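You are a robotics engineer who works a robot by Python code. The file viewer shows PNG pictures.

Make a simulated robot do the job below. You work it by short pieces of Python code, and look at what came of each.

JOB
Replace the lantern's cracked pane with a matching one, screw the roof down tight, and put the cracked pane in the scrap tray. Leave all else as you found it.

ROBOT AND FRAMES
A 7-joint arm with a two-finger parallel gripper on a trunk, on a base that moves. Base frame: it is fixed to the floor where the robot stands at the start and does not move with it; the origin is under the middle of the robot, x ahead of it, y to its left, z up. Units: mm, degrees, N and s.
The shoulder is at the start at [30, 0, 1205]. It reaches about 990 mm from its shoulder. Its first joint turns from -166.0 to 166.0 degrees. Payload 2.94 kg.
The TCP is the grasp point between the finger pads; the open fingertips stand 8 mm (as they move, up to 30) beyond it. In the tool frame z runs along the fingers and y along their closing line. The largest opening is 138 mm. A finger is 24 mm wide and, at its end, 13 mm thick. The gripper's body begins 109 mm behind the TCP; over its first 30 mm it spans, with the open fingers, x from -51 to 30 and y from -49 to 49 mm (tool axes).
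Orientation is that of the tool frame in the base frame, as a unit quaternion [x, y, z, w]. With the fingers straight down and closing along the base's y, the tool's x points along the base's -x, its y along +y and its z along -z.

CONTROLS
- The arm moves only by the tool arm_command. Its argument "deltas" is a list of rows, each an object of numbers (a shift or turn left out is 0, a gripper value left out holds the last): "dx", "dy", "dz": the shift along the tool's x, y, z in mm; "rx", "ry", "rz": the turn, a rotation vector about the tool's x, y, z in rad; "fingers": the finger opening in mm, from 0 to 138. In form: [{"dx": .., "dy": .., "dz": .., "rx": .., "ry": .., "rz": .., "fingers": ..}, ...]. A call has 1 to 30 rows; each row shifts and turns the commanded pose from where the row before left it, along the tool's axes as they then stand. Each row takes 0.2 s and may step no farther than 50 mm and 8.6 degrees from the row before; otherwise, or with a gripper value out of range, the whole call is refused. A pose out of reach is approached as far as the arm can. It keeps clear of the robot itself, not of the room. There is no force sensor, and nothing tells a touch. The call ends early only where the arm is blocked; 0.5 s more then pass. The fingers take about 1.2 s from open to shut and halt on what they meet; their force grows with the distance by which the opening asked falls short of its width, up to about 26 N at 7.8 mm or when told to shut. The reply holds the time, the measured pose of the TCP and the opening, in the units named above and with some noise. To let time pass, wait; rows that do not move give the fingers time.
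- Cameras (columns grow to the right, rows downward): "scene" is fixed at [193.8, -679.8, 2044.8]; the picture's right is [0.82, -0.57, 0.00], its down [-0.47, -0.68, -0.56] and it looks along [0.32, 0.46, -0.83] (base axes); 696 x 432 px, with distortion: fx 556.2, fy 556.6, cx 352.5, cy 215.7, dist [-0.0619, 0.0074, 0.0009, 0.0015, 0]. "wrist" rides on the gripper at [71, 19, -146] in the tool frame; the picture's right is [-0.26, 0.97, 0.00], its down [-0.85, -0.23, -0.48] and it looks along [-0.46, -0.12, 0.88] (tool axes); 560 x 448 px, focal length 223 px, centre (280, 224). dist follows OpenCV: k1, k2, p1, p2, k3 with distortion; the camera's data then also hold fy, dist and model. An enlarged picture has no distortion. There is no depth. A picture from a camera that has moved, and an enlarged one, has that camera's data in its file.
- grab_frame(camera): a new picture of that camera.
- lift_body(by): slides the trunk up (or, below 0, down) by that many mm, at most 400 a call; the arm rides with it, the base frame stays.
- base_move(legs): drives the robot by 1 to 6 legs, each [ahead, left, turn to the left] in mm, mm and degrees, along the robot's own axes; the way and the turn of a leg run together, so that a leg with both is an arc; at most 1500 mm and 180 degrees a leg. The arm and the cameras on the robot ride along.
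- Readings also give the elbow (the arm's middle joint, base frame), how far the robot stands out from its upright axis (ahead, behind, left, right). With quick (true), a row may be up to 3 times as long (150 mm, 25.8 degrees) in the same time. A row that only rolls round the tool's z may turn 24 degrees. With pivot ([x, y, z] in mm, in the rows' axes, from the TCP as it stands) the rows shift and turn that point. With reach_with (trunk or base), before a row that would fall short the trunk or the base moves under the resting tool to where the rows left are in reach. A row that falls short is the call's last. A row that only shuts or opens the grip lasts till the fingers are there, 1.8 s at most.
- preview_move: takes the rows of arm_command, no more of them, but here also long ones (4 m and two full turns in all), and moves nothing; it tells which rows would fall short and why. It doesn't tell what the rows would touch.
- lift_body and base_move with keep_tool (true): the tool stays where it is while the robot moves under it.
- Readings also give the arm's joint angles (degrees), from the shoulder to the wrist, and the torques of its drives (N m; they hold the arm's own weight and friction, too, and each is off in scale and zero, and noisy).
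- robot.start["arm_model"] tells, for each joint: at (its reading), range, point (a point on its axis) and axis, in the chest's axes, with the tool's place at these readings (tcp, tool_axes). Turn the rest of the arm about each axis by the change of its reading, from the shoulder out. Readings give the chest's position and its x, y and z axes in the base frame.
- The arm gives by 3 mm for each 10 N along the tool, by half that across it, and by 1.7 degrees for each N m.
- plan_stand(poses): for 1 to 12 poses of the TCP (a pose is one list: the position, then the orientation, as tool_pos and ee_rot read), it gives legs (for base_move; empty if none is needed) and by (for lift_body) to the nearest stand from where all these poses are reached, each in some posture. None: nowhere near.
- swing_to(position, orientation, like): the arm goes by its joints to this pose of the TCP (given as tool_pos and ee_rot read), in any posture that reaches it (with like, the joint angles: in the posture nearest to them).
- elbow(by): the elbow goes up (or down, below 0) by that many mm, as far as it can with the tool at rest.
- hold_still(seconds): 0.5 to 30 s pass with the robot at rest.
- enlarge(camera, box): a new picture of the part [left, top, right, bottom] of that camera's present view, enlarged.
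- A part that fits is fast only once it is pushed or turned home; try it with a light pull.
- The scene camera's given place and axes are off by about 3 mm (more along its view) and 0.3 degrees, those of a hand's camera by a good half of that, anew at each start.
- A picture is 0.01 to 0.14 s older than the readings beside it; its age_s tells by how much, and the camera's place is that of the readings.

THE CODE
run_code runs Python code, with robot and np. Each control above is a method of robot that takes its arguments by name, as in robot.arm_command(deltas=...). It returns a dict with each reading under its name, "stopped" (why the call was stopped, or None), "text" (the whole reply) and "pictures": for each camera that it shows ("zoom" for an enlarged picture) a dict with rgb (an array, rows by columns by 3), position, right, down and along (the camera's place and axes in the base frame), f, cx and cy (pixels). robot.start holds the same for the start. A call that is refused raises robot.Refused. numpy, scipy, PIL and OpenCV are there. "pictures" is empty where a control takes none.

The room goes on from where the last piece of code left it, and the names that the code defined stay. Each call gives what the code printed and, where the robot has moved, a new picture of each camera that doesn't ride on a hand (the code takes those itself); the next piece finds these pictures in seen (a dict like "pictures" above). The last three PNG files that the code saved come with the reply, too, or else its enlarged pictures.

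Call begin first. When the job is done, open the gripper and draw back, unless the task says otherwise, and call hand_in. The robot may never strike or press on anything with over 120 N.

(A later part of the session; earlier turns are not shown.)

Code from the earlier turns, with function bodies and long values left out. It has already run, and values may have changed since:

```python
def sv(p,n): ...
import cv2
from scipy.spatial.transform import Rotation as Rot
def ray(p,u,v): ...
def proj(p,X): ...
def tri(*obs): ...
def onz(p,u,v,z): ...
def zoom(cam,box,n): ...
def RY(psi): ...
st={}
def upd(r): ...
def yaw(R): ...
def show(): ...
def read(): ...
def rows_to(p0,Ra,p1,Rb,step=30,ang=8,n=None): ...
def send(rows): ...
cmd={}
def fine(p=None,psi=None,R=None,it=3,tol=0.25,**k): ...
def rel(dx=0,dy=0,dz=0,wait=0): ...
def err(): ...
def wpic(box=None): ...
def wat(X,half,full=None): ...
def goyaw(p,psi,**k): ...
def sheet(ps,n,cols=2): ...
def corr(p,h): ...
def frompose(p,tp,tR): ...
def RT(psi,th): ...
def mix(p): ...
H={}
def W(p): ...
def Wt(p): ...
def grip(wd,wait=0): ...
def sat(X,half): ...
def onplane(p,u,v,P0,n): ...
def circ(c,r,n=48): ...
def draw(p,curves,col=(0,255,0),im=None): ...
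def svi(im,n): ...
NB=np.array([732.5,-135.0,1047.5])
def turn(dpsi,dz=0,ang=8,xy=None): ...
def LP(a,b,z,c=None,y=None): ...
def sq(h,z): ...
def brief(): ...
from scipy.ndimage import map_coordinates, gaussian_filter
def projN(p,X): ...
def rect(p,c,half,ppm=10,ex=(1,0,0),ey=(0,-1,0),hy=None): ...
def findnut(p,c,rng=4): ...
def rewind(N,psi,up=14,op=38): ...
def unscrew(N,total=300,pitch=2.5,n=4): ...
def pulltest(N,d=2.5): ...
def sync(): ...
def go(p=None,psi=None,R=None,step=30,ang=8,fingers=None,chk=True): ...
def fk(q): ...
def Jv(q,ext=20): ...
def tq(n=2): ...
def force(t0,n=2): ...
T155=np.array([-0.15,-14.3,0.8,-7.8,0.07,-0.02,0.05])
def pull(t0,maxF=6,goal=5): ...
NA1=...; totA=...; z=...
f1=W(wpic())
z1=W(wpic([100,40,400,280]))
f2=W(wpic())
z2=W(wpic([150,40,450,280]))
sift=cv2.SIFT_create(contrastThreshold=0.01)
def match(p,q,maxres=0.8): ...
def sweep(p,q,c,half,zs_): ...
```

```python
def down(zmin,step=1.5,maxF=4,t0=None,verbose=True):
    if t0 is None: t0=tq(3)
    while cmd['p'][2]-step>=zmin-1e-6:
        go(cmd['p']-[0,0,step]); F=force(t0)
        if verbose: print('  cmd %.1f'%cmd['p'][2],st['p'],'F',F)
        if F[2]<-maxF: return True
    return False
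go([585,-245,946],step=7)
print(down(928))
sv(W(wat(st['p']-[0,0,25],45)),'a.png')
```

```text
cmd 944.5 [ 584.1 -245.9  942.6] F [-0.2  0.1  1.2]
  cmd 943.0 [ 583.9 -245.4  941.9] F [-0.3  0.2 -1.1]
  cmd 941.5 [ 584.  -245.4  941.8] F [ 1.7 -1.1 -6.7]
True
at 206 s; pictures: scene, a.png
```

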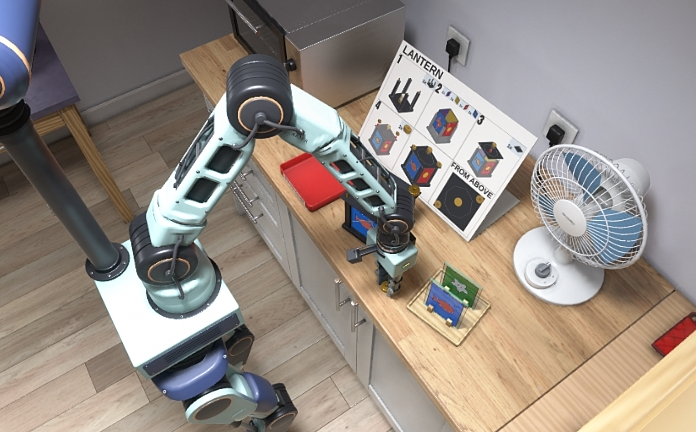

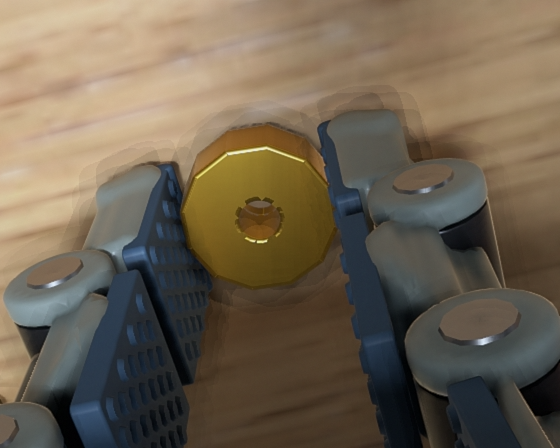

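```python
grip(38,1); go(cmd['p']+[0,0,22],step=10); read()
z=W(wat([584,-245.4,921],36)); RA=findnut(z,np.array([584,-245.4,921.])); print(RA)
go([585,-245,1130]); 
goyaw([732,-135,1130],0)
go([732,-135,1090],step=20); read()
zb=W(wat(NB,36)); c1=findnut(zb,NB)
goyaw(None,-145); read(); show()
zc=W(wat(NB,36)); c2=findnut(zc,NB); print(c1,c2)
sheet([draw(z,[circ(RA,13)]),draw(zb,[circ(c1,13),sq(65,1035.7)]),draw(zc,[circ(c2,13),sq(65,1035.7)])],'a.png')
```

```text
[ 581.6 -245.1  921. ]
t 217.6 p [ 732.2 -135.4 1088.7] yaw -145.1 z [ 0.002  0.001 -1.   ] grip 37.4 j [-24.3, 37.4, -45.9, 89.1, 28.7, 65.7, 117.3] tq [0.09, -22.02, -5.12, -7.76, 0.03, -0.07, 0.01] stop None
[ 733.3 -135.6 1047.5] [ 733.5 -135.5 1047.5]
at 218 s; pictures: scene, a.png
```

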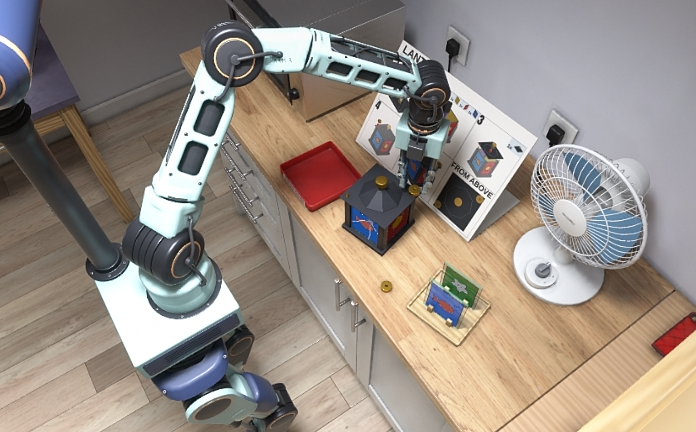

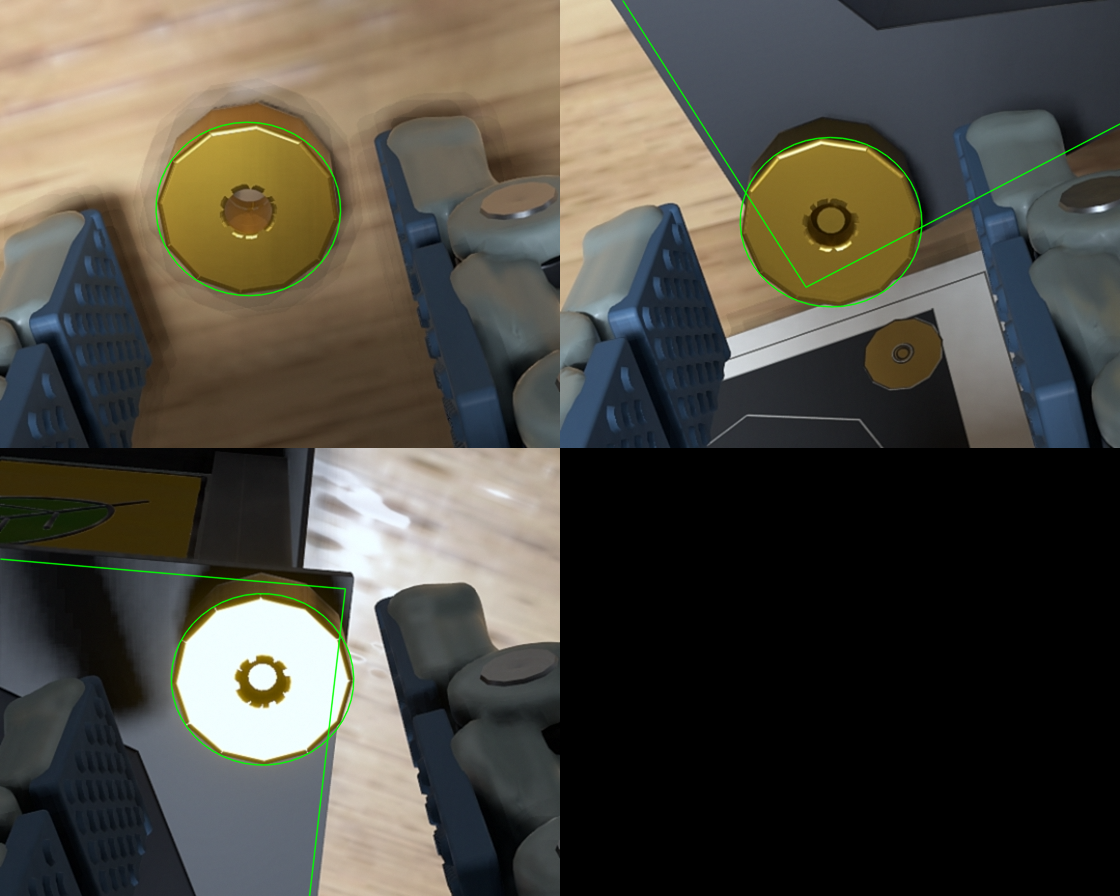

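```python
NB1=np.array([733.4,-135.5,1047.5])
unscrew(NB1,pitch=1.25); totB=300
grip(38,1); TB155=tq(3); print(TB155)
NB1,z=rewind(NB1+[0,0,1],-145)
unscrew(NB1,pitch=1.25); totB+=300
sheet([draw(z,[sq(65,1035.7)]),draw(W(wat(NB1,60)),[sq(65,1035.7)])],'a.png')
```

```text
psi -145 cmdz 1068.0 [ 733.2 -136.  1067.1] g 25.0 j7 116.4 tq [-0.36, -22.12, -5.66, -8.38, 0.12, -0.55, 0.12]
psi -70 cmdz 1068.3 [ 732.8 -135.5 1067. ] g 24.2 j7 50.0 tq [2.31, -22.54, -4.87, -7.92, -0.38, -0.64, 0.02]
psi 5 cmdz 1068.5 [ 732.7 -134.6 1066.1] g 24.2 j7 -18.0 tq [2.47, -21.99, -2.89, -9.37, -0.35, -1.33, 0.03]
psi 80 cmdz 1068.8 [ 731.9 -135.5 1067.3] g 24.1 j7 -84.9 tq [0.3, -21.06, 0.42, -7.4, 0.03, 0.13, 0.02]
psi 155 cmdz 1069.0 [ 733.5 -135.  1067.9] g 24.1 j7 -152.2 tq [1.86, -20.67, 0.88, -6.75, -0.27, 0.52, -0.04]
[ -0.39666667 -22.48333333   2.15        -8.16333333   0.11
  -0.10666667   0.09333333]
nut [ 732.  -133.6 1048.5] [ 732.2 -135.5 1048.5]
psi -145 cmdz 1069.0 [ 732.4 -134.2 1067.6] g 25.7 j7 117.4 tq [-0.71, -20.37, -4.28, -6.5, 0.12, 0.59, 0.05]
psi -70 cmdz 1069.3 [ 732.7 -134.9 1067.5] g 25.7 j7 51.2 tq [-0.99, -19.24, -0.96, -5.17, 0.21, 1.47, 0.0]
psi 5 cmdz 1069.5 [ 732.4 -134.9 1068.7] g 25.7 j7 -16.6 tq [0.48, -20.38, -0.96, -5.19, 0.0, 0.93, 0.01]
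psi 80 cmdz 1069.8 [ 731.9 -134.4 1068.4] g 25.7 j7 -84.0 tq [-0.08, -21.47, 0.8, -6.09, 0.05, 0.91, -0.01]
psi 155 cmdz 1070.0 [ 731.6 -133.9 1066.6] g 25.2 j7 -151.2 tq [1.83, -20.08, 1.07, -6.74, -0.21, 0.66, 0.02]
at 252 s; pictures: scene, a.png
```

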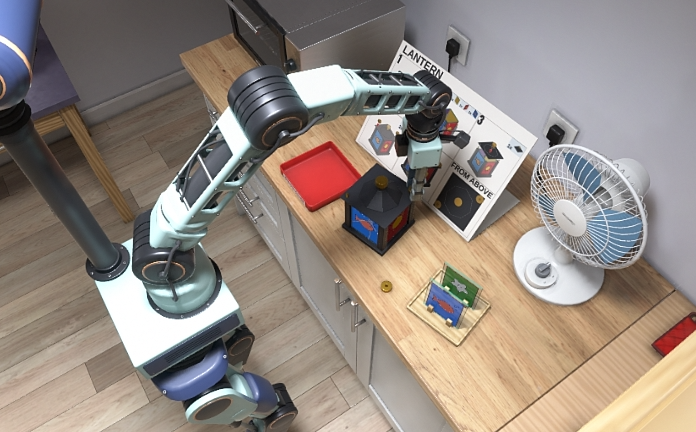

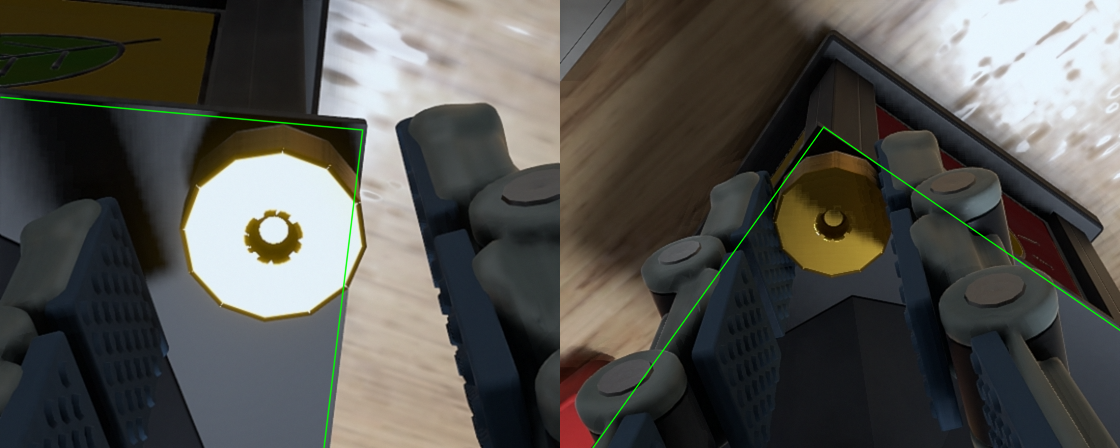

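```python
NB1=np.array([732.5,-134.9,1048.7])
for k in range(4):
    c,z=rewind(NB1+[0,0,1.1],-145); NB1=(c+NB1+[0,0,1.1])/2
    unscrew(NB1,pitch=1.5); totB+=300
    if totB>=1200:
        fr=pull(TB155); print(totB,fr)
        if fr: break
sheet([draw(z,[sq(65,1035.7)]),draw(W(wat(NB1,60)),[sq(65,1035.7)])],'a.png')
```

```text
nut [ 732.4 -135.  1049.8] [ 732.5 -133.8 1049.8]
psi -145 cmdz 1070.3 [ 731.5 -136.1 1067.3] g 25.9 j7 118.1 tq [-2.11, -21.3, -3.72, -6.61, 0.35, 0.67, 0.12]
psi -70 cmdz 1070.6 [ 732.5 -136.2 1066.9] g 25.9 j7 51.7 tq [-1.38, -21.45, -1.01, -5.66, 0.29, 1.42, 0.05]
psi 5 cmdz 1070.9 [ 733.4 -134.3 1066.7] g 25.9 j7 -15.4 tq [-0.01, -21.68, -0.23, -6.27, 0.22, 1.21, 0.03]
psi 80 cmdz 1071.2 [ 732.8 -135.  1066.7] g 25.9 j7 -82.8 tq [0.25, -21.5, 1.06, -6.14, 0.14, 1.09, 0.03]
psi 155 cmdz 1071.5 [ 732.2 -133.3 1067.5] g 25.9 j7 -150.9 tq [-0.14, -21.0, 2.68, -6.66, 0.25, -0.11, 0.06]
OFF [-0.98 -0.05 -6.    0.11 -0.2   0.03] t: 278.9
tool_pos: [731.5, -134.7, 1079.4]
ee_rot: [-0.462, 0.887, 0.0, 0.002]
grip_width: 37.6
joint angles: [9.6, 30.5, 3.8, 89.7, -2.2, 59.6, -60.3]
joint torques: [0.14, -23.59, 0.34, -8.39, 0.11, -0.09, 0.02]
elbow: [413.2, -104.4, 1496.1]
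joints allow a turn about the tool's z of: [270.0, -150.0]
trunk travel left (down, up): [-425.0, 29.0]
robot x, y, heading: [170.1, -68.8, -0.0]
stands out: [615.0, 283.0, 283.0, 283.0]
chest position: [172.3, -71.2, 1204.9]
chest axes: [[1.0, -0.0001, 0.0], [0.0001, 1.0, 0.0001], [0.0, -0.0001, 1.0]]
Traceback (most recent call last):
  File "code32", line 4, in <module>
    c,z=rewind(NB1+[0,0,1.1],-145); NB1=(c+NB1+[0,0,1.1])/2
        ~~~~~~^^^^^^^^^^^^^^^^^^^^
  File "code22", line 6, in rewind
    goyaw(None,psi,ang=8); read()
    ~~~~~^^^^^^^^^^^^^^^^
  File "code10", line 20, in goyaw
    for i in range(1,n+1): go(p0+(p-p0)*i/n,y0+(psi-y0)*i/n,**k)
                           ~~^^^^^^^^^^^^^^^^^^^^^^^^^^^^^^^^^^^
  File "code24", line 11, in go
    print('OFF',e,r['text']); raise RuntimeError('off target')
                              ^^^^^^^^^^^^^^^^^^^^^^^^^^^^^^^^
RuntimeError: off target
at 279 s; pictures: scene, 370_zoom.png, 376_zoom.png, 387_zoom.png
```

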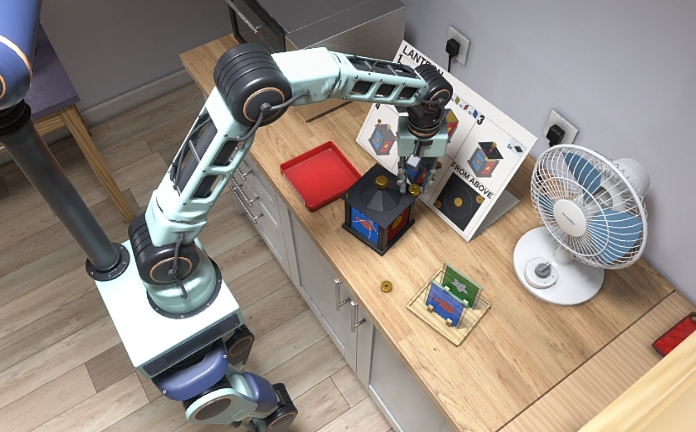

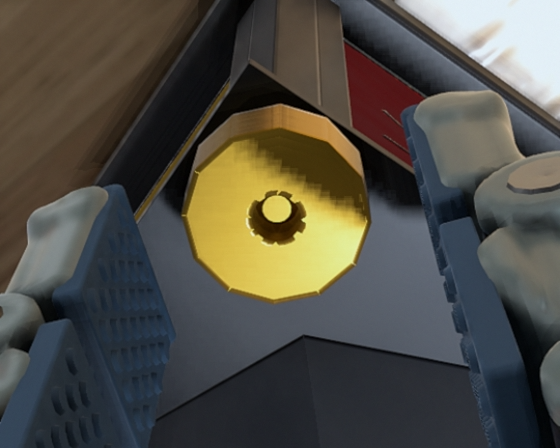

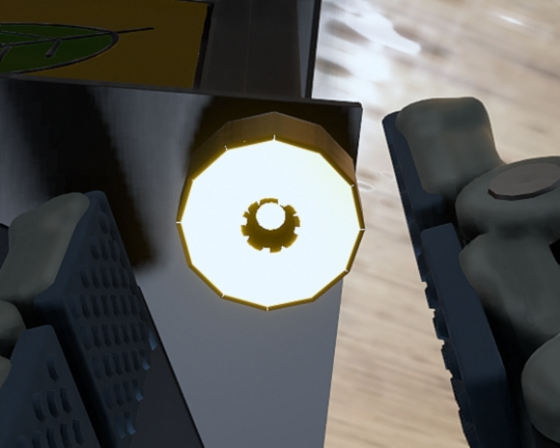

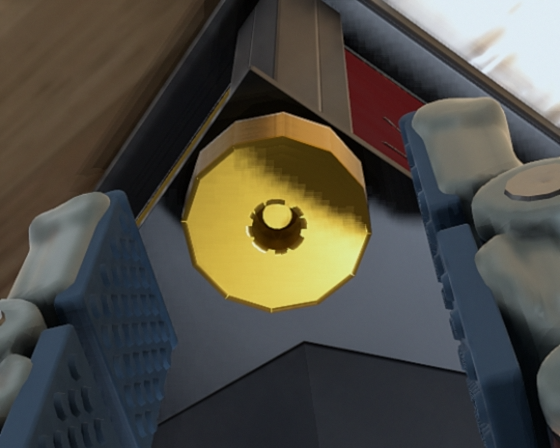

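```python
cmd['psi']=55.
E=[]
for dz in (10,5,-4,6,-3):
    go(cmd['p']+[0,0,dz],chk=False); read(); E.append(err())
print(np.array(E)); cmd['p']=cmd['p']+np.mean(E,0)[:3]
a=np.mean([err()[:3]],0)
for k in range(3):
    upd(robot.arm_command(deltas=[{'dz':-0.04}]*30)); print('tiny',st['p'])
for k in range(3):
    upd(robot.arm_command(deltas=[{'dz':-0.04,'rz':0.05*(1 if i<15 else -1)} for i in range(30)])); print('tiny+roll',st['p'])
print(cmd['p'])
```

```text
[[-0.68 -1.15 -6.1   0.06 -0.36  0.18]
 [-0.48  0.35 -5.5   0.06 -0.36  0.18]
 [-1.88 -0.45 -4.4   0.06 -0.36  0.18]
 [-0.18  0.55 -5.6   0.06 -0.36  0.18]
 [-1.27  0.55 -6.8   0.06 -0.36  0.18]]
tiny [ 731.2 -134.1 1092.7]
tiny [ 731.3 -134.1 1092.7]
tiny [ 731.3 -134.1 1092.7]
tiny+roll [ 732.1 -134.5 1093.2]
tiny+roll [ 732.1 -134.9 1094.1]
tiny+roll [ 731.9 -134.7 1094. ]
[ 731.577 -134.68  1093.72 ]
at 320 s; pictures: scene
```

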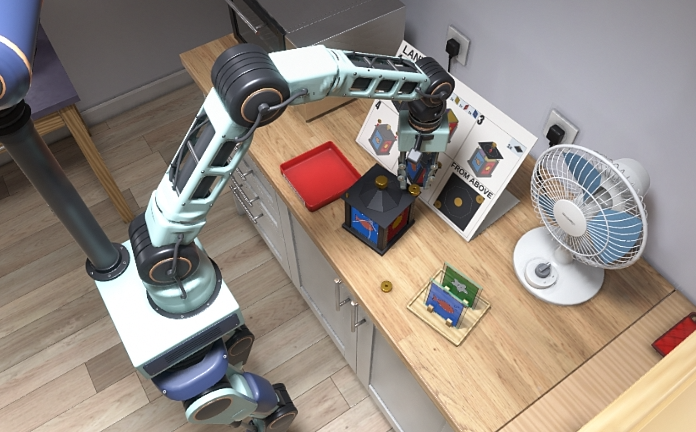

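```python
def rows_q(p0,Ra,p1,Rb,step,ang):
    rv=Rot.from_matrix(Ra.T@Rb).as_rotvec()
    n=int(max(1,np.ceil(np.linalg.norm(p1-p0)/step),np.ceil(np.degrees(np.linalg.norm(rv))/ang)))
    rows=[];R=Ra.copy();p=p0.copy()
    for i in range(1,n+1):
        pt=p0+(p1-p0)*i/n; Rt=Ra@Rot.from_rotvec(rv*i/n).as_matrix()
        d=np.round(R.T@(pt-p),1); r=np.round(Rot.from_matrix(R.T@Rt).as_rotvec(),3)
        rows.append(dict(zip(['dx','dy','dz','rx','ry','rz'],[float(x) for x in np.r_[d,r]])))
        p=p+R@d; R=R@Rot.from_rotvec(r).as_matrix()
    return rows,p,R
def go(p=None,psi=None,R=None,step=30,ang=8,fingers=None,chk=True):
    p=cmd['p'].copy() if p is None else np.array(p,float)
    if R is None: R=cmd['R'] if psi is None else RY(psi)
    rows,pq,Rq=rows_q(cmd['p'],cmd['R'],p,R,step,ang)
    if fingers is not None: rows[0]['fingers']=fingers
    r=send(rows)
    if r['stopped']:
        cmd['p']=st['p'].copy();cmd['R']=st['R'].copy(); show(); raise RuntimeError('stopped')
    cmd['p']=pq;cmd['R']=Rq
    e=err()
    if chk and (np.linalg.norm(e[:3])>6 or np.linalg.norm(e[3:])>2.5):
        print('OFF',e,r['text']); raise RuntimeError('off target')
    return r
Nn=np.array([732.5,-134.6,1051])
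out=[]
rng=np.random.default_rng(0)
for k in range(10):
    go(np.array([732,-134.6,1094])+rng.uniform(-3,3,3)); read()
    f=wpic(); z=wat(Nn,36,f)
    c=findnut(W(z),Nn); c2=findnut(corr(frompose(z,cmd['p'],z['tR']),H['tool']),Nn); c3=findnut(corr(z,H['tool']),Nn)
    out.append(np.r_[c[:2],c2[:2],c3[:2],err()]); print(out[-1])
out=np.array(out); print(out.mean(0).round(2),out.std(0).round(2))
svi(z['rgb'],'a.png')
```

```text
[ 7.331e+02 -1.353e+02  7.322e+02 -1.344e+02  7.322e+02 -1.358e+02
  8.800e-01 -8.600e-01  3.800e-01  5.000e-02 -1.000e-01  2.800e-01]
[ 7.328e+02 -1.343e+02  7.337e+02 -1.354e+02  7.325e+02 -1.354e+02
 -8.700e-01  1.080e+00  8.000e-02 -5.000e-02 -1.500e-01  2.800e-01]
[ 7.316e+02 -1.354e+02  7.332e+02 -1.351e+02  7.319e+02 -1.362e+02
 -1.410e+00  1.000e-02 -1.420e+00  5.000e-02 -1.000e-01  2.800e-01]
[ 7.325e+02 -1.339e+02  7.334e+02 -1.358e+02  7.305e+02 -1.352e+02
 -7.700e-01  2.000e+00 -4.200e-01  5.000e-02 -1.000e-01  2.800e-01]
[ 7.325e+02 -1.346e+02  7.328e+02 -1.353e+02  7.320e+02 -1.351e+02
 -2.500e-01  7.600e-01  2.800e-01 -5.000e-02 -1.500e-01  2.800e-01]
[ 7.322e+02 -1.351e+02  7.323e+02 -1.357e+02  7.309e+02 -1.351e+02
 -0.000e+00  7.300e-01 -3.200e-01 -5.000e-02 -1.500e-01  2.800e-01]
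[ 7.327e+02 -1.349e+02  7.325e+02 -1.359e+02  7.333e+02 -1.357e+02
  1.000e-02  8.100e-01  6.800e-01  5.000e-02 -1.000e-01  2.800e-01]
[ 7.326e+02 -1.360e+02  7.324e+02 -1.360e+02  7.307e+02 -1.361e+02
  3.000e-01  6.000e-02 -4.200e-01 -5.000e-02 -1.500e-01  2.800e-01]
[ 7.322e+02 -1.338e+02  7.323e+02 -1.353e+02  7.314e+02 -1.364e+02
 -4.000e-01  1.240e+00  1.080e+00  5.000e-02 -1.000e-01  2.800e-01]
[ 7.330e+02 -1.360e+02  7.332e+02 -1.352e+02  7.315e+02 -1.349e+02
 -4.800e-01 -1.050e+00  7.800e-01  5.000e-02 -1.000e-01  2.800e-01]
[ 7.3252e+02 -1.3493e+02  7.3280e+02 -1.3541e+02  7.3169e+02 -1.3559e+02
 -3.0000e-01  4.8000e-01  7.0000e-02  1.0000e-02 -1.2000e-01  2.8000e-01] [0.42 0.74 0.51 0.45 0.82 0.5  0.61 0.9  0.7  0.05 0.02 0.  ]
at 329 s; pictures: scene, a.png
```

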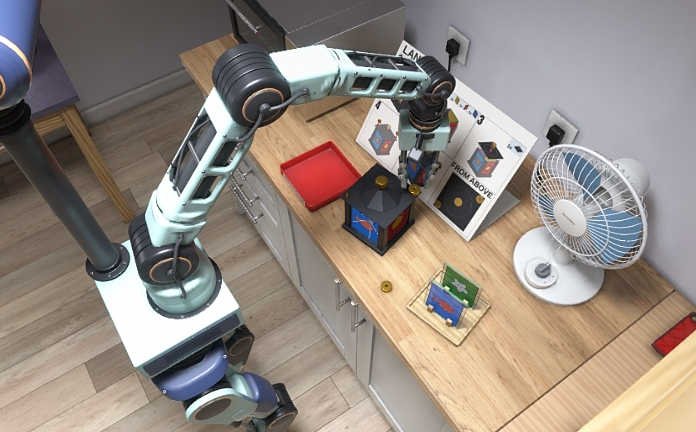

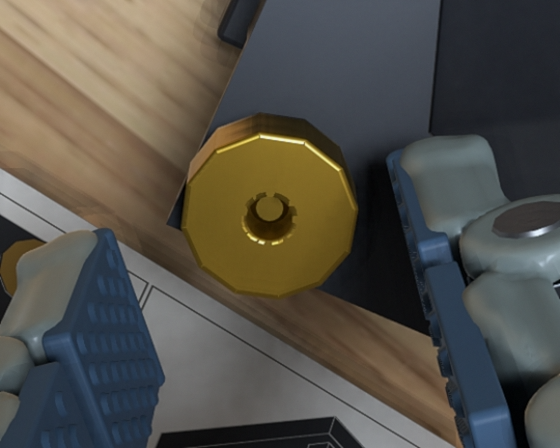

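```python
np.set_printoptions(suppress=True,precision=2,linewidth=160)
_wpic=wpic
def wpic(box=None):
    p=_wpic(box); p['cp']=cmd['p'].copy(); return p
def W(p,wc=0.45):
    tp=p['tp']*(1-wc)+p['cp']*wc if 'cp' in p and np.linalg.norm(p['cp']-p['tp'])<3.5 else p['tp']
    return corr(frompose(p,tp,p['tR']),H['tool'])
NB1=np.array([732.6,-135.1,1049.7]); print(totB)
for k in range(3):
    c,z=rewind(NB1+[0,0,1.1],-145); NB1=(c+NB1+[0,0,1.1])/2
    unscrew(NB1,pitch=1.5); totB+=300
    fr=pull(TB155); print(totB,fr)
    if fr: break
sheet([draw(z,[sq(65,1035.7)]),draw(W(wat(NB1,60)),[sq(65,1035.7)])],'a.png')
```

```text
900
nut [ 731.8 -135.1 1050.8] [ 733.5 -134.6 1050.8]
psi -145 cmdz 1071.3 [ 733.6 -134.5 1070.9] g 24.1 j7 120.0 tq [1.38, -22.4, -5.63, -8.85, -0.13, -0.62, 0.05]
psi -70 cmdz 1071.6 [ 733.4 -134.3 1071.1] g 24.1 j7 53.3 tq [0.42, -23.6, -2.35, -8.36, 0.0, -0.22, 0.0]
psi 5 cmdz 1071.9 [ 733.2 -134.5 1071.3] g 24.1 j7 -14.3 tq [0.3, -23.68, -0.69, -9.37, 0.04, -0.23, 0.01]
psi 80 cmdz 1072.2 [ 733.  -135.4 1071.5] g 24.1 j7 -82.5 tq [-0.09, -22.79, 1.15, -8.43, 0.04, 0.04, 0.07]
psi 155 cmdz 1072.5 [ 733.3 -135.3 1071.7] g 24.1 j7 -150.0 tq [0.36, -22.53, 2.84, -8.75, -0.08, -0.19, 0.03]
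  cmd 1072.5 [ 733.3 -135.3 1071.7] F [0.1 0.  1.1]
  cmd 1074.0 [ 733.3 -135.3 1071.7] F [ 0.4 -0.1  7.1]
1200 False
nut [ 733.42 -134.97 1051.9 ] [ 732.83 -134.97 1051.9 ]
psi -145 cmdz 1072.4 [ 731.8 -135.  1072.7] g 25.6 j7 120.6 tq [-0.36, -22.42, -4.42, -8.42, 0.13, 0.07, 0.08]
psi -70 cmdz 1072.7 [ 731.9 -134.9 1072.9] g 25.6 j7 53.8 tq [-1.37, -23.77, -0.86, -9.1, 0.43, -0.45, 0.07]
psi 5 cmdz 1073.0 [ 731.7 -135.  1073.1] g 25.6 j7 -14.1 tq [0.0, -24.1, -0.65, -9.24, -0.05, -0.36, 0.09]
psi 80 cmdz 1073.3 [ 731.8 -135.  1073.3] g 25.6 j7 -81.7 tq [-0.41, -24.05, 2.25, -8.76, 0.31, -0.7, 0.01]
psi 155 cmdz 1073.6 [ 732.9 -134.9 1072.5] g 25.6 j7 -148.9 tq [0.06, -22.51, 2.9, -8.15, 0.04, -0.16, 0.07]
  cmd 1073.6 [ 732.9 -134.6 1072.5] F [-0.3  0.1  1.8]
  cmd 1075.1 [ 733.3 -134.6 1075. ] F [0.2 0.1 0.7]
  cmd 1076.6 [ 732.  -133.8 1075.4] F [-0.1  0.1  1. ]
  cmd 1078.1 [ 732.8 -135.1 1078.3] F [-0.  -0.   0.5]
1500 True
at 375 s; pictures: scene, a.png
```

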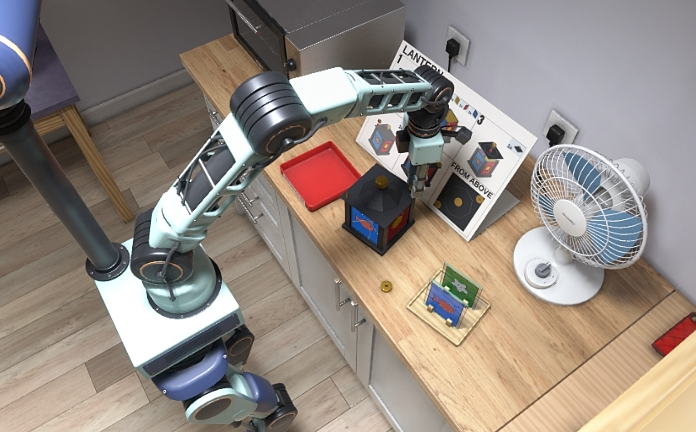

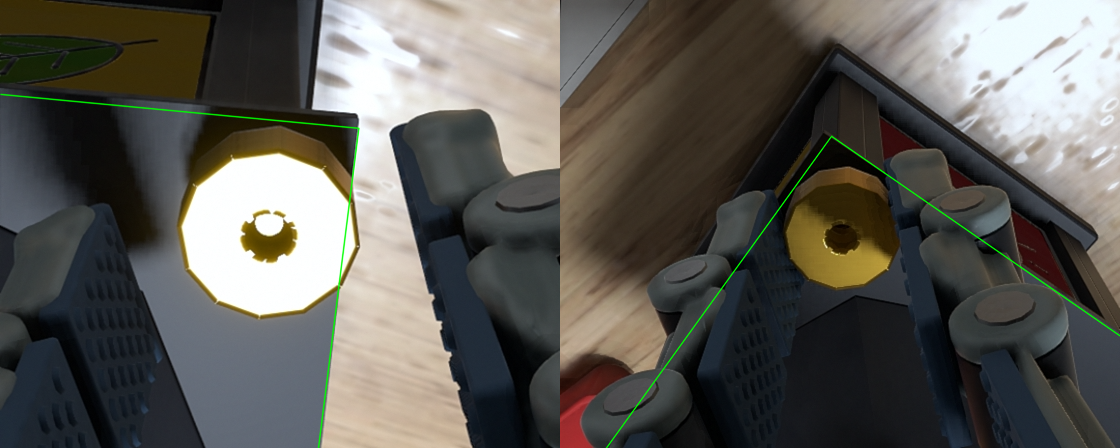

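```python
go(cmd['p']+[0,0,10],step=4); go([732,-135,1130],step=20)
goyaw([660,-242,1130],0); go([660,-242,960]); go([660,-242,947],step=7); show()
print(down(934))
grip(38,1); go(cmd['p']+[0,0,22],step=10); read()
z=W(wat([660,-242,921],36)); RB=findnut(z,np.array([660,-242,921.])); print(RB)
go([660,-242,1150]); grip(50)
# look at the place for the roof
go([650,-520,1150]); read(); f=W(wpic()); show()
pl=np.array([[630+65*a,-540+65*b,909] for a,b in [(-1,-1),(1,-1),(1,1),(-1,1),(-1,-1)]])
sheet([draw(z,[circ(RB,13)]),draw(f,[pl])],'a.png')
```

```text
t 384.9 p [ 662.1 -244.1  947.4] yaw 0.9 z [ 0. -0. -1.] grip 25.6 j [20.1, 37.2, -0.8, 104.3, 0.8, 38.3, -22.3] tq [-0.22, -23.3, -0.36, -6.56, 0.07, -0.09, 0.05] stop None
  cmd 945.5 [ 661.7 -243.5  945.7] F [-0.1 -0.   0.4]
  cmd 944.0 [ 661.8 -244.   943.1] F [-0.1  0.1  0.1]
  cmd 942.5 [ 663.5 -243.1  942.8] F [ 0.2 -0.2 -1.1]
  cmd 941.0 [ 663.5 -243.1  942.7] F [ 0.3 -0.2 -4.1]
True
[ 661.7 -241.5  921. ]
t 397.6 p [ 654.5 -520.7 1149.2] yaw 0.3 z [ 0. -0. -1.] grip 49.8 j [42.7, 46.7, -5.2, 50.1, 4.0, 83.2, -47.1] tq [-0.61, -29.21, -1.11, -9.09, 0.05, -0.12, 0.12] stop None
at 398 s; pictures: scene, a.png
```

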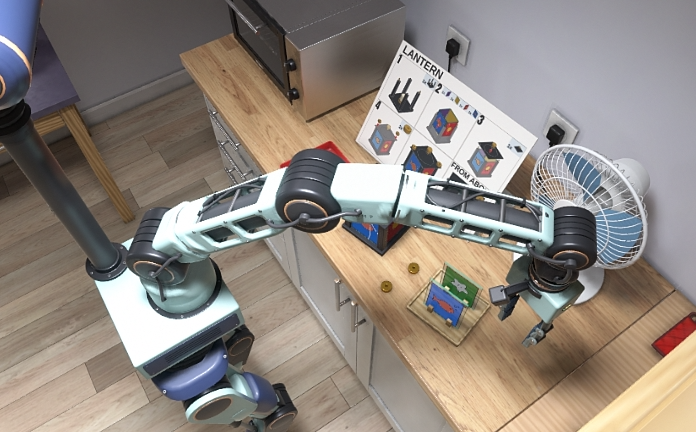

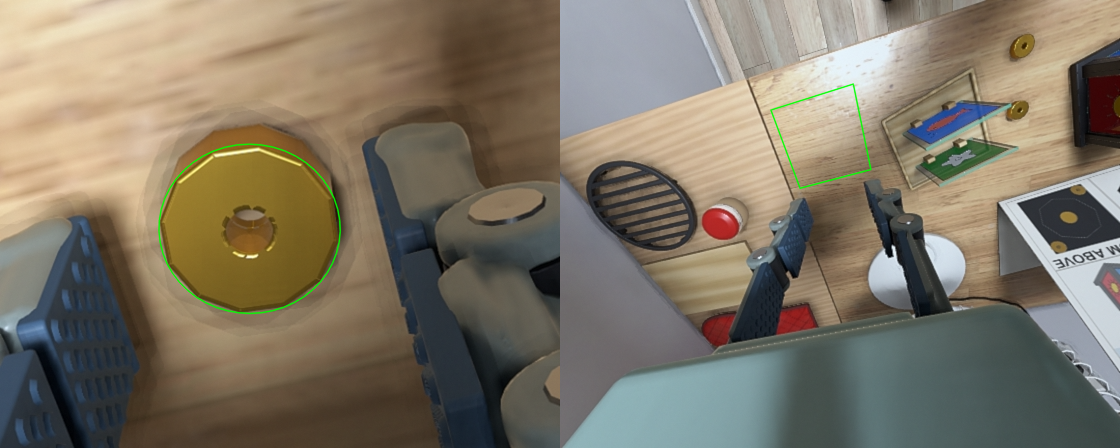

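```python
def resync(n=4,dy=6):
    p0=cmd['p'].copy(); y0=cmd['psi']; E=[]
    for k in range(n):
        s=1 if k%2==0 else -1
        go(p0+[0,0,3*(1+s)+k*.5],y0+dy*s*(1+0.2*k),chk=False); read(); E.append(err())
    m=np.mean(E,0); print('resync',m,np.std(E,0))
    cmd['p']=cmd['p']+m[:3]; cmd['R']=Rot.from_rotvec(np.radians(m[3:])).as_matrix()@cmd['R']
    go(p0,y0)
goyaw([668,-97,1150],-30.6); resync(6)
go([668,-97,1125]); read(); print(err())
z=W(wat([668,-97,1050],90)); z2=W(wat([668,-97,1085],40))
KN=findnut(z2,np.array([667.8,-96.8,1083.])); print(KN)
sheet([draw(z,[sq(65,1035.7),[603.1,-58.5,1045.5],[732.5,-135,1045.5]]),draw(z2,[circ([667.8,-96.8,1083],14)])],'a.png')
```

```text
resync [-0.59 -0.94 -0.25  0.05  0.03  0.55] [0.77 0.87 0.8  0.06 0.1  0.06]
[-0.2   1.61  0.33  0.24  0.07 -0.11]
[ 668.1  -98.3 1083. ]
at 410 s; pictures: scene, a.png
```

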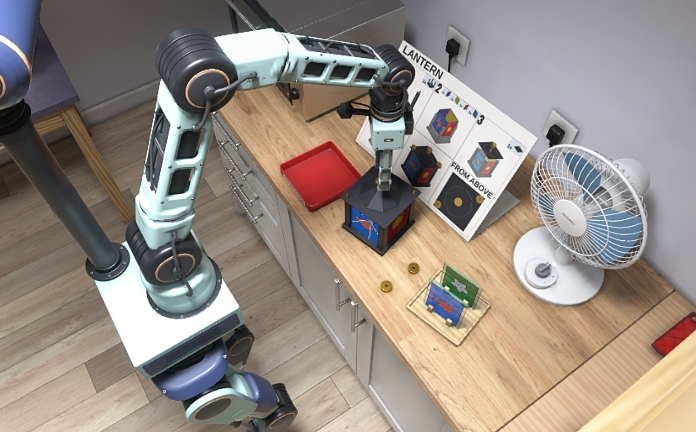

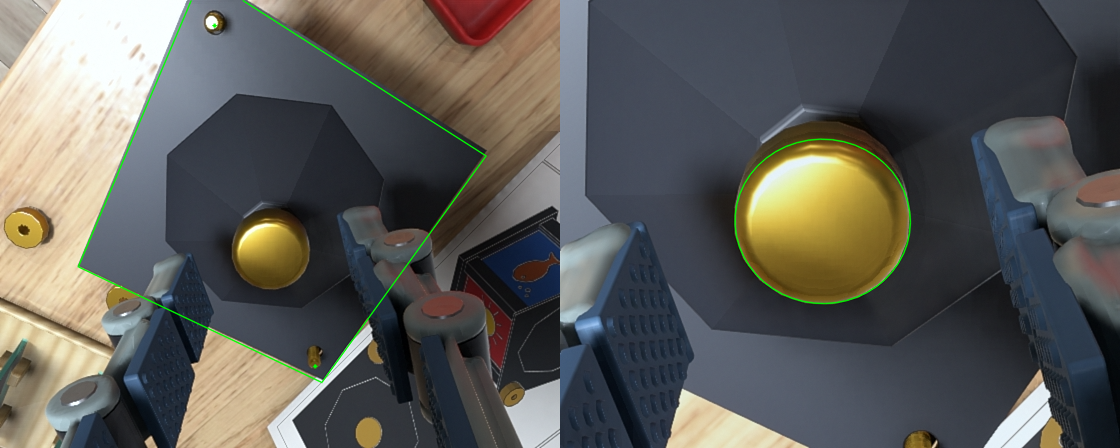

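```python
SA=np.array([603.1,-58.5,1044.]);SB=np.array([732.5,-135,1044.])
za1=W(wat(SA,36)); zb1=W(wat(SB,36))
goyaw(None,59.4); read()
go([667.8,-96.8,1097.5],step=10); read(); show()
za2=W(wat(SA,36)); zb2=W(wat(SB,36))
sheet([draw(za1,[SA]),draw(zb1,[SB]),draw(za2,[SA]),draw(zb2,[SB])],'a.png')
sv(wpic(),'b.png')
```

```text
t 414.0 p [ 668.5  -97.1 1097.7] yaw 59.4 z [ 0.  0. -1.] grip 49.8 j [12.3, 20.3, 11.1, 103.1, -4.6, 57.1, -58.8] tq [-0.03, -19.4, 0.53, -8.15, 0.06, -0.01, 0.07] stop None
at 414 s; pictures: scene, a.png, b.png
```

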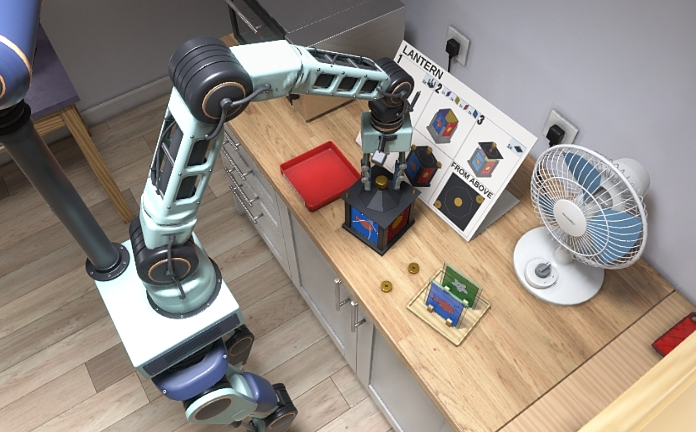

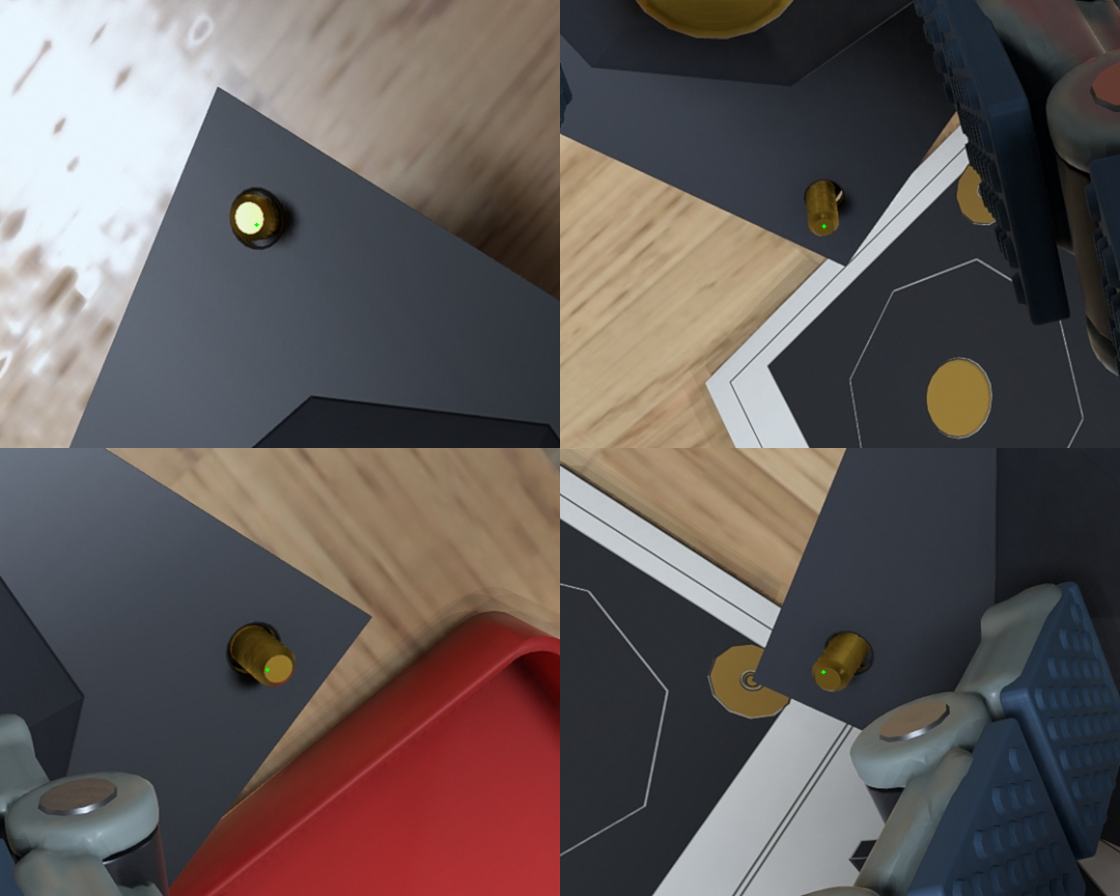

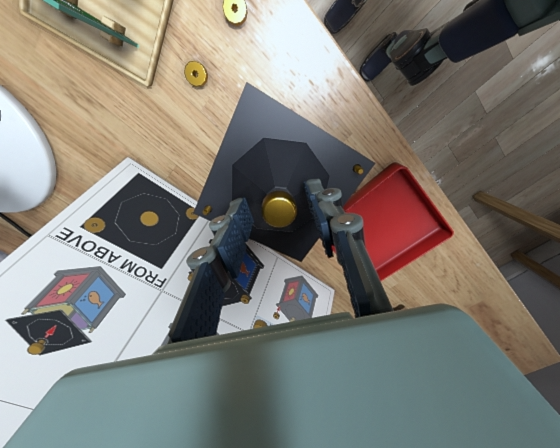

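```python
print(tri((za1,249,217.5),(za2,278.5,220.5)),tri((zb1,263,226),(zb2,268,231)))
t0=tq(3)
print(grip(0,1)); print(force(t0)); show()
roofgrip=dict(cp=cmd['p'].copy(),tp=st['p'].copy(),R=st['R'].copy())
BOXA=[313,134,403,206]; BOXB=[162,175,252,247]
refA=wpic(BOXA); refB=wpic(BOXB)
for dz in (2,2,3,4,6):
    go(cmd['p']+[0,0,dz],step=3); print(st['p'],force(t0))
a2=wpic(BOXA); b2=wpic(BOXB)
sheet([refA,refB,a2,b2],'a.png')
```

```text
(array([ 602. ,  -58.4, 1046.3]), [0.0, 0.0]) (array([ 731. , -133.9, 1047.1]), [0.1, 0.1])
27.3
[ 0.8 -0.1  0.3]
t 416.5 p [ 668.2  -97.  1097.7] yaw 59.4 z [ 0.  0. -1.] grip 27.3 j [12.3, 20.3, 11.1, 103.1, -4.6, 57.1, -58.8] tq [-0.11, -19.81, 0.42, -8.55, -0.03, -0.61, 0.12] stop None
[ 668.4  -97.9 1101. ] [0.7 0.2 2.7]
[ 668.3  -97.4 1100.9] [0.6 0.1 2.9]
[ 668.   -96.9 1104.8] [0.6 0.1 2.4]
[ 668.4  -96.3 1108.7] [0.2 0.  2.6]
[ 668.3  -97.6 1114.8] [ 0.3 -0.   2.3]
at 423 s; pictures: scene, a.png
```

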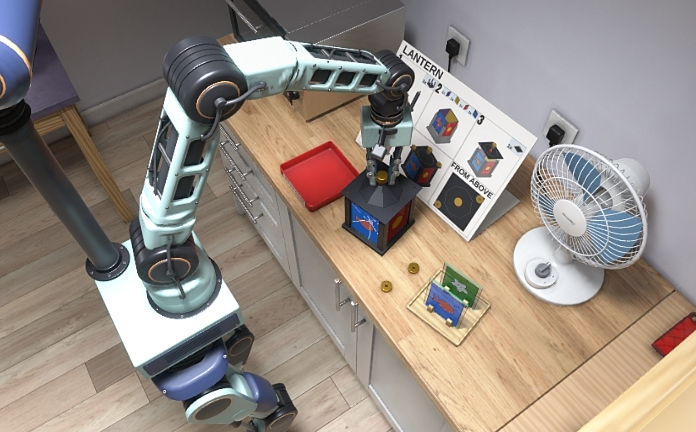

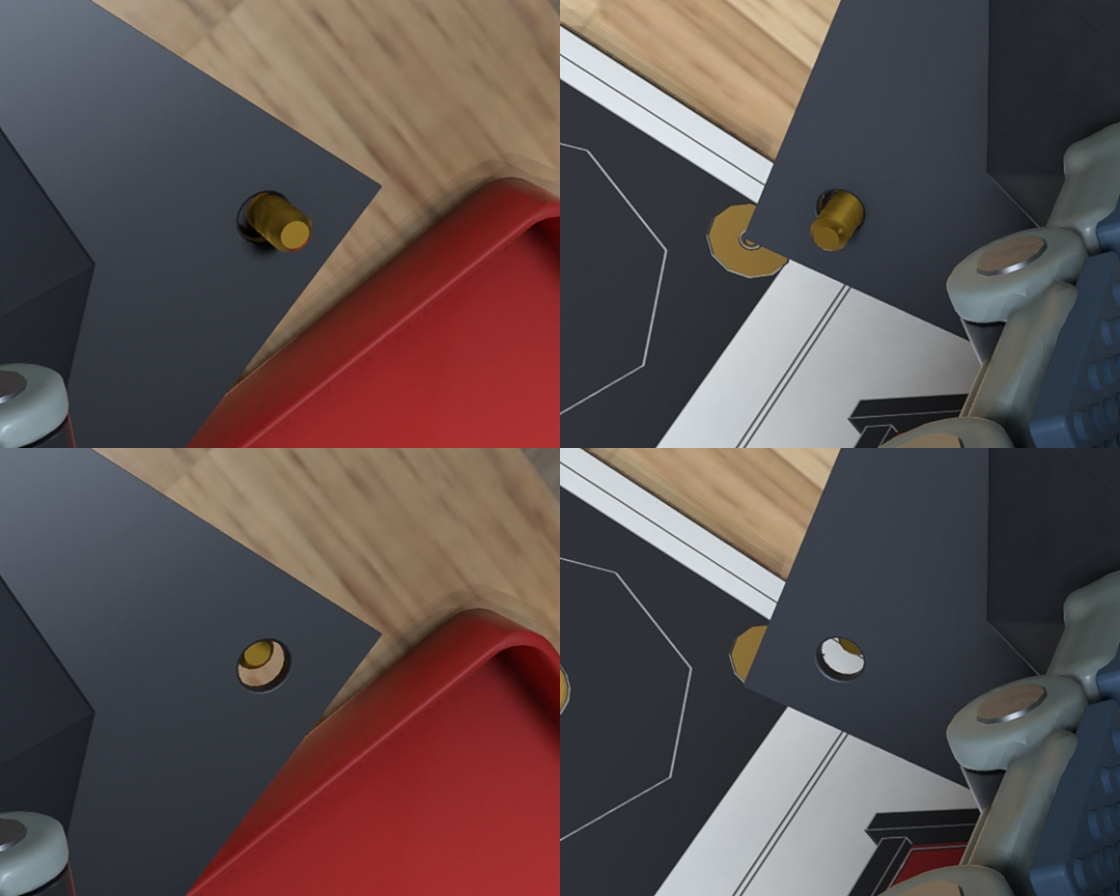

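```python
go([667.8,-96.8,1150],step=12)
s1=sat([668,-97,1050],50)
goyaw([630,-540,1150],45,step=20); show()
go([630,-540,1010],step=20); read(); show(); print(err())
s2=sat([630,-540,940],60)
sv(s1,'a.png'); sv(s2,'b.png'); sv(wpic(),'c.png')
```

```text
t 428.7 p [ 632.5 -538.8 1149.4] yaw 45.3 z [ 0.01 -0.01 -1.  ] grip 27.3 j [47.0, 45.7, -1.2, 51.3, 1.0, 82.5, -93.3] tq [-0.21, -31.37, -1.0, -10.38, -0.03, -0.09, 0.11] stop None
t 431.0 p [ 631.8 -540.5 1008.8] yaw 45.3 z [-0. -0. -1.] grip 27.3 j [47.0, 51.9, -0.9, 63.2, 0.7, 64.9, -93.2] tq [-0.16, -31.42, -0.42, -9.83, 0.05, 0.01, 0.09] stop None
[ 1.75 -0.51 -1.24 -0.06  0.12  0.28]
at 431 s; pictures: scene, a.png, b.png, c.png
```

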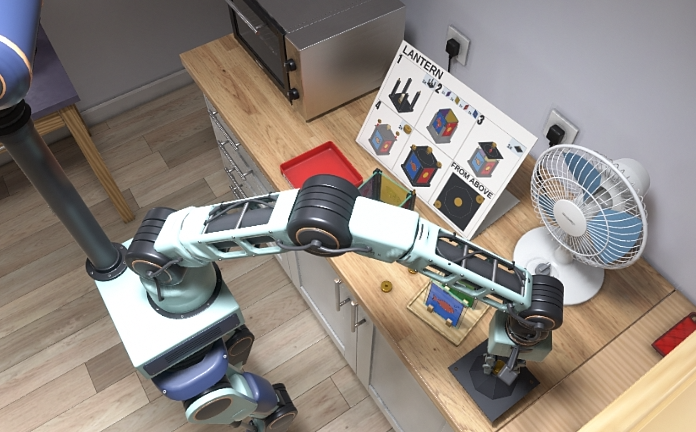

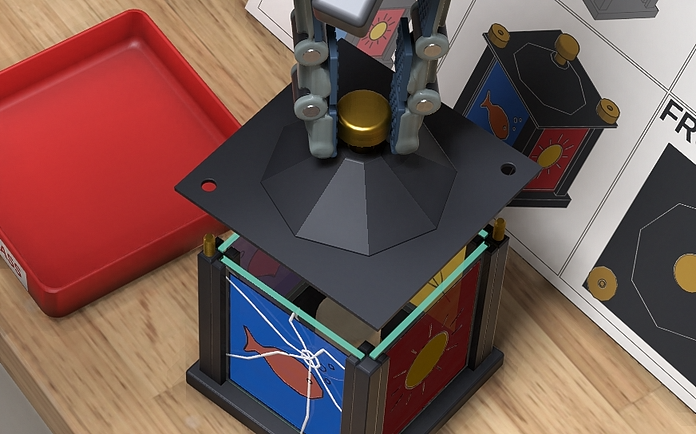

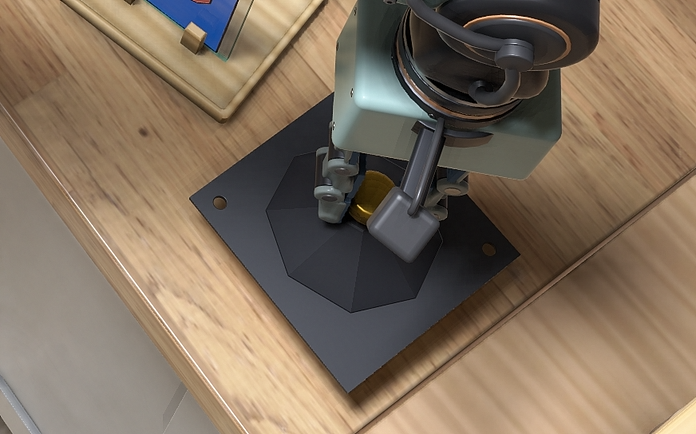

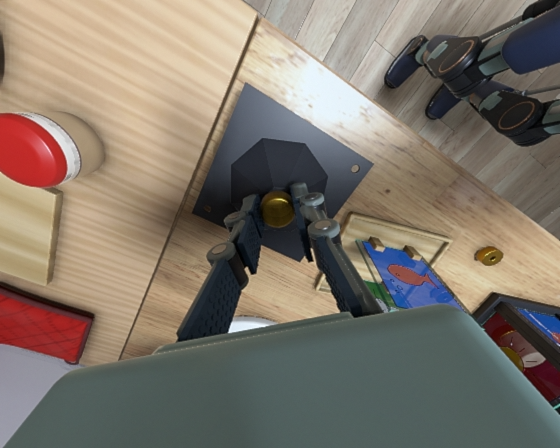

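```python
go([630,-540,984],step=8)
print(down(966,maxF=5))
roofrest=dict(cp=cmd['p'].copy(),tp=st['p'].copy(),R=st['R'].copy())
grip(50,1); 
restA=wpic(BOXA); restB=wpic(BOXB)
go([630,-540,1130],step=20)
goyaw([690,-97,1110],14.4); read()
v1=W(wpic()); v1z=W(wat([668,-97,1020],85))
sheet([restA,restB,v1,v1z],'a.png')
```

```text
cmd 982.5 [ 631.6 -540.   982.8] F [-0.2  0.1  0.5]
  cmd 981.0 [ 631.6 -540.8  980.4] F [-0.1 -0.   0.5]
  cmd 979.5 [ 630.4 -542.4  979.6] F [-0.1 -0.1 -0. ]
  cmd 978.0 [ 629.8 -540.1  978.4] F [-0.2 -0.1  0.2]
  cmd 976.5 [ 631.9 -540.5  975.6] F [-0.2  0.   0.2]
  cmd 975.0 [ 630.9 -539.5  974.8] F [-0.1  0.1  0.2]
  cmd 973.5 [ 631.6 -540.7  974.2] F [ 0.1 -0.2 -1.1]
  cmd 972.0 [ 632.5 -539.9  974.7] F [-0.3 -0.1 -6.6]
True
at 449 s; pictures: scene, a.png
```

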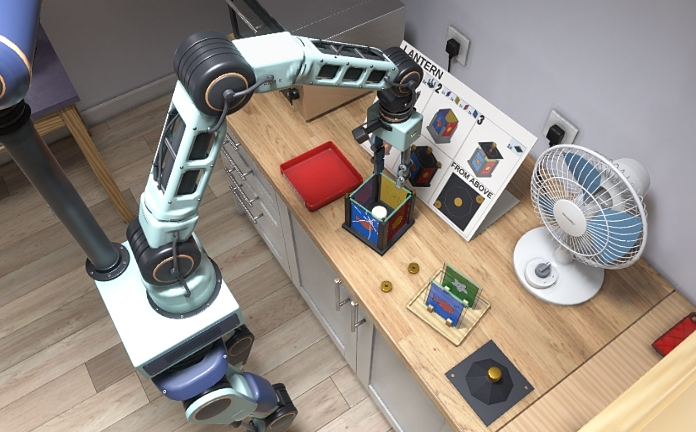

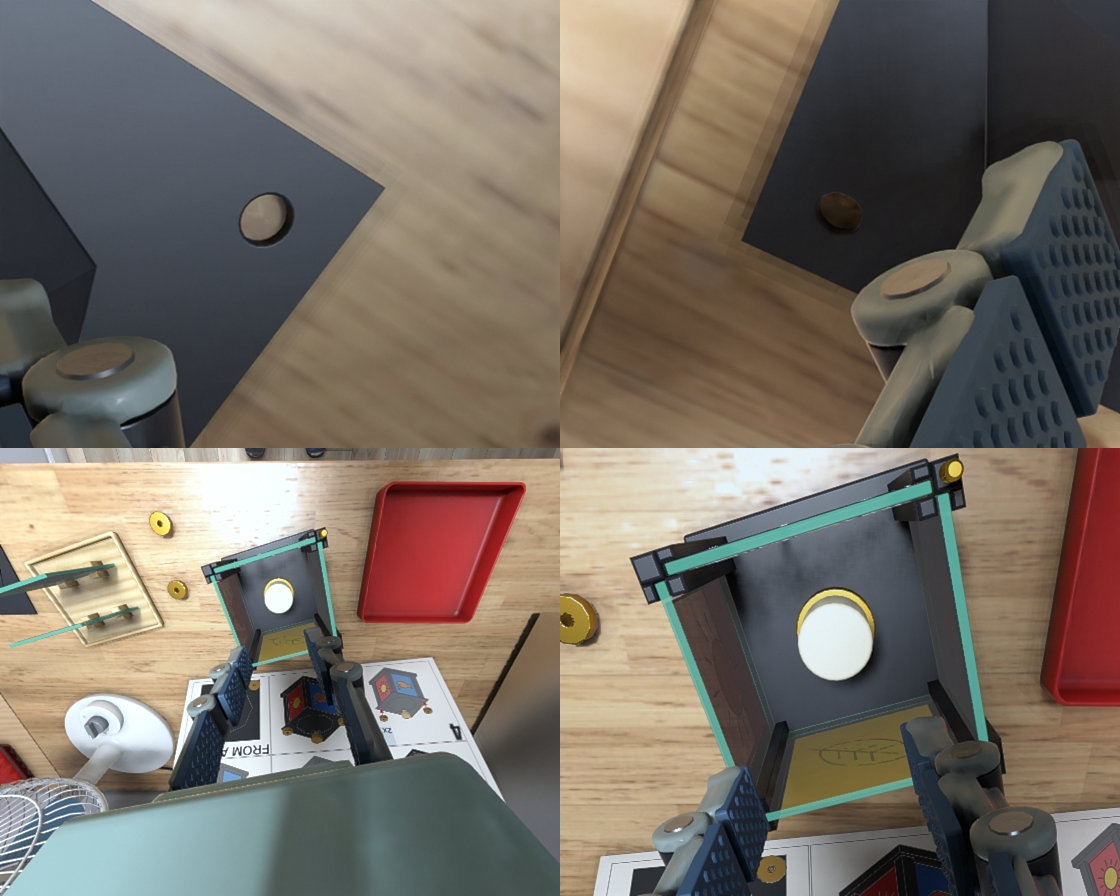

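```python
PL=LP(-47,48,1031); PR=LP(-47,-48,1031)
views=[]
def both():
    f=wpic(); views.append((W(wat(PL,36,f)),W(wat(PR,36,f))))
go([690,-92,1085],step=15); read(); both()
PC=LP(-47,0,1085)
goyaw(PC,104.4); read(); both()
goyaw(PC,-75.6); read(); both()
sheet([draw(v,[P]) for vv in views for v,P in zip(vv,(PL,PR))],'a.png')
```

```text
at 459 s; pictures: scene, a.png
```

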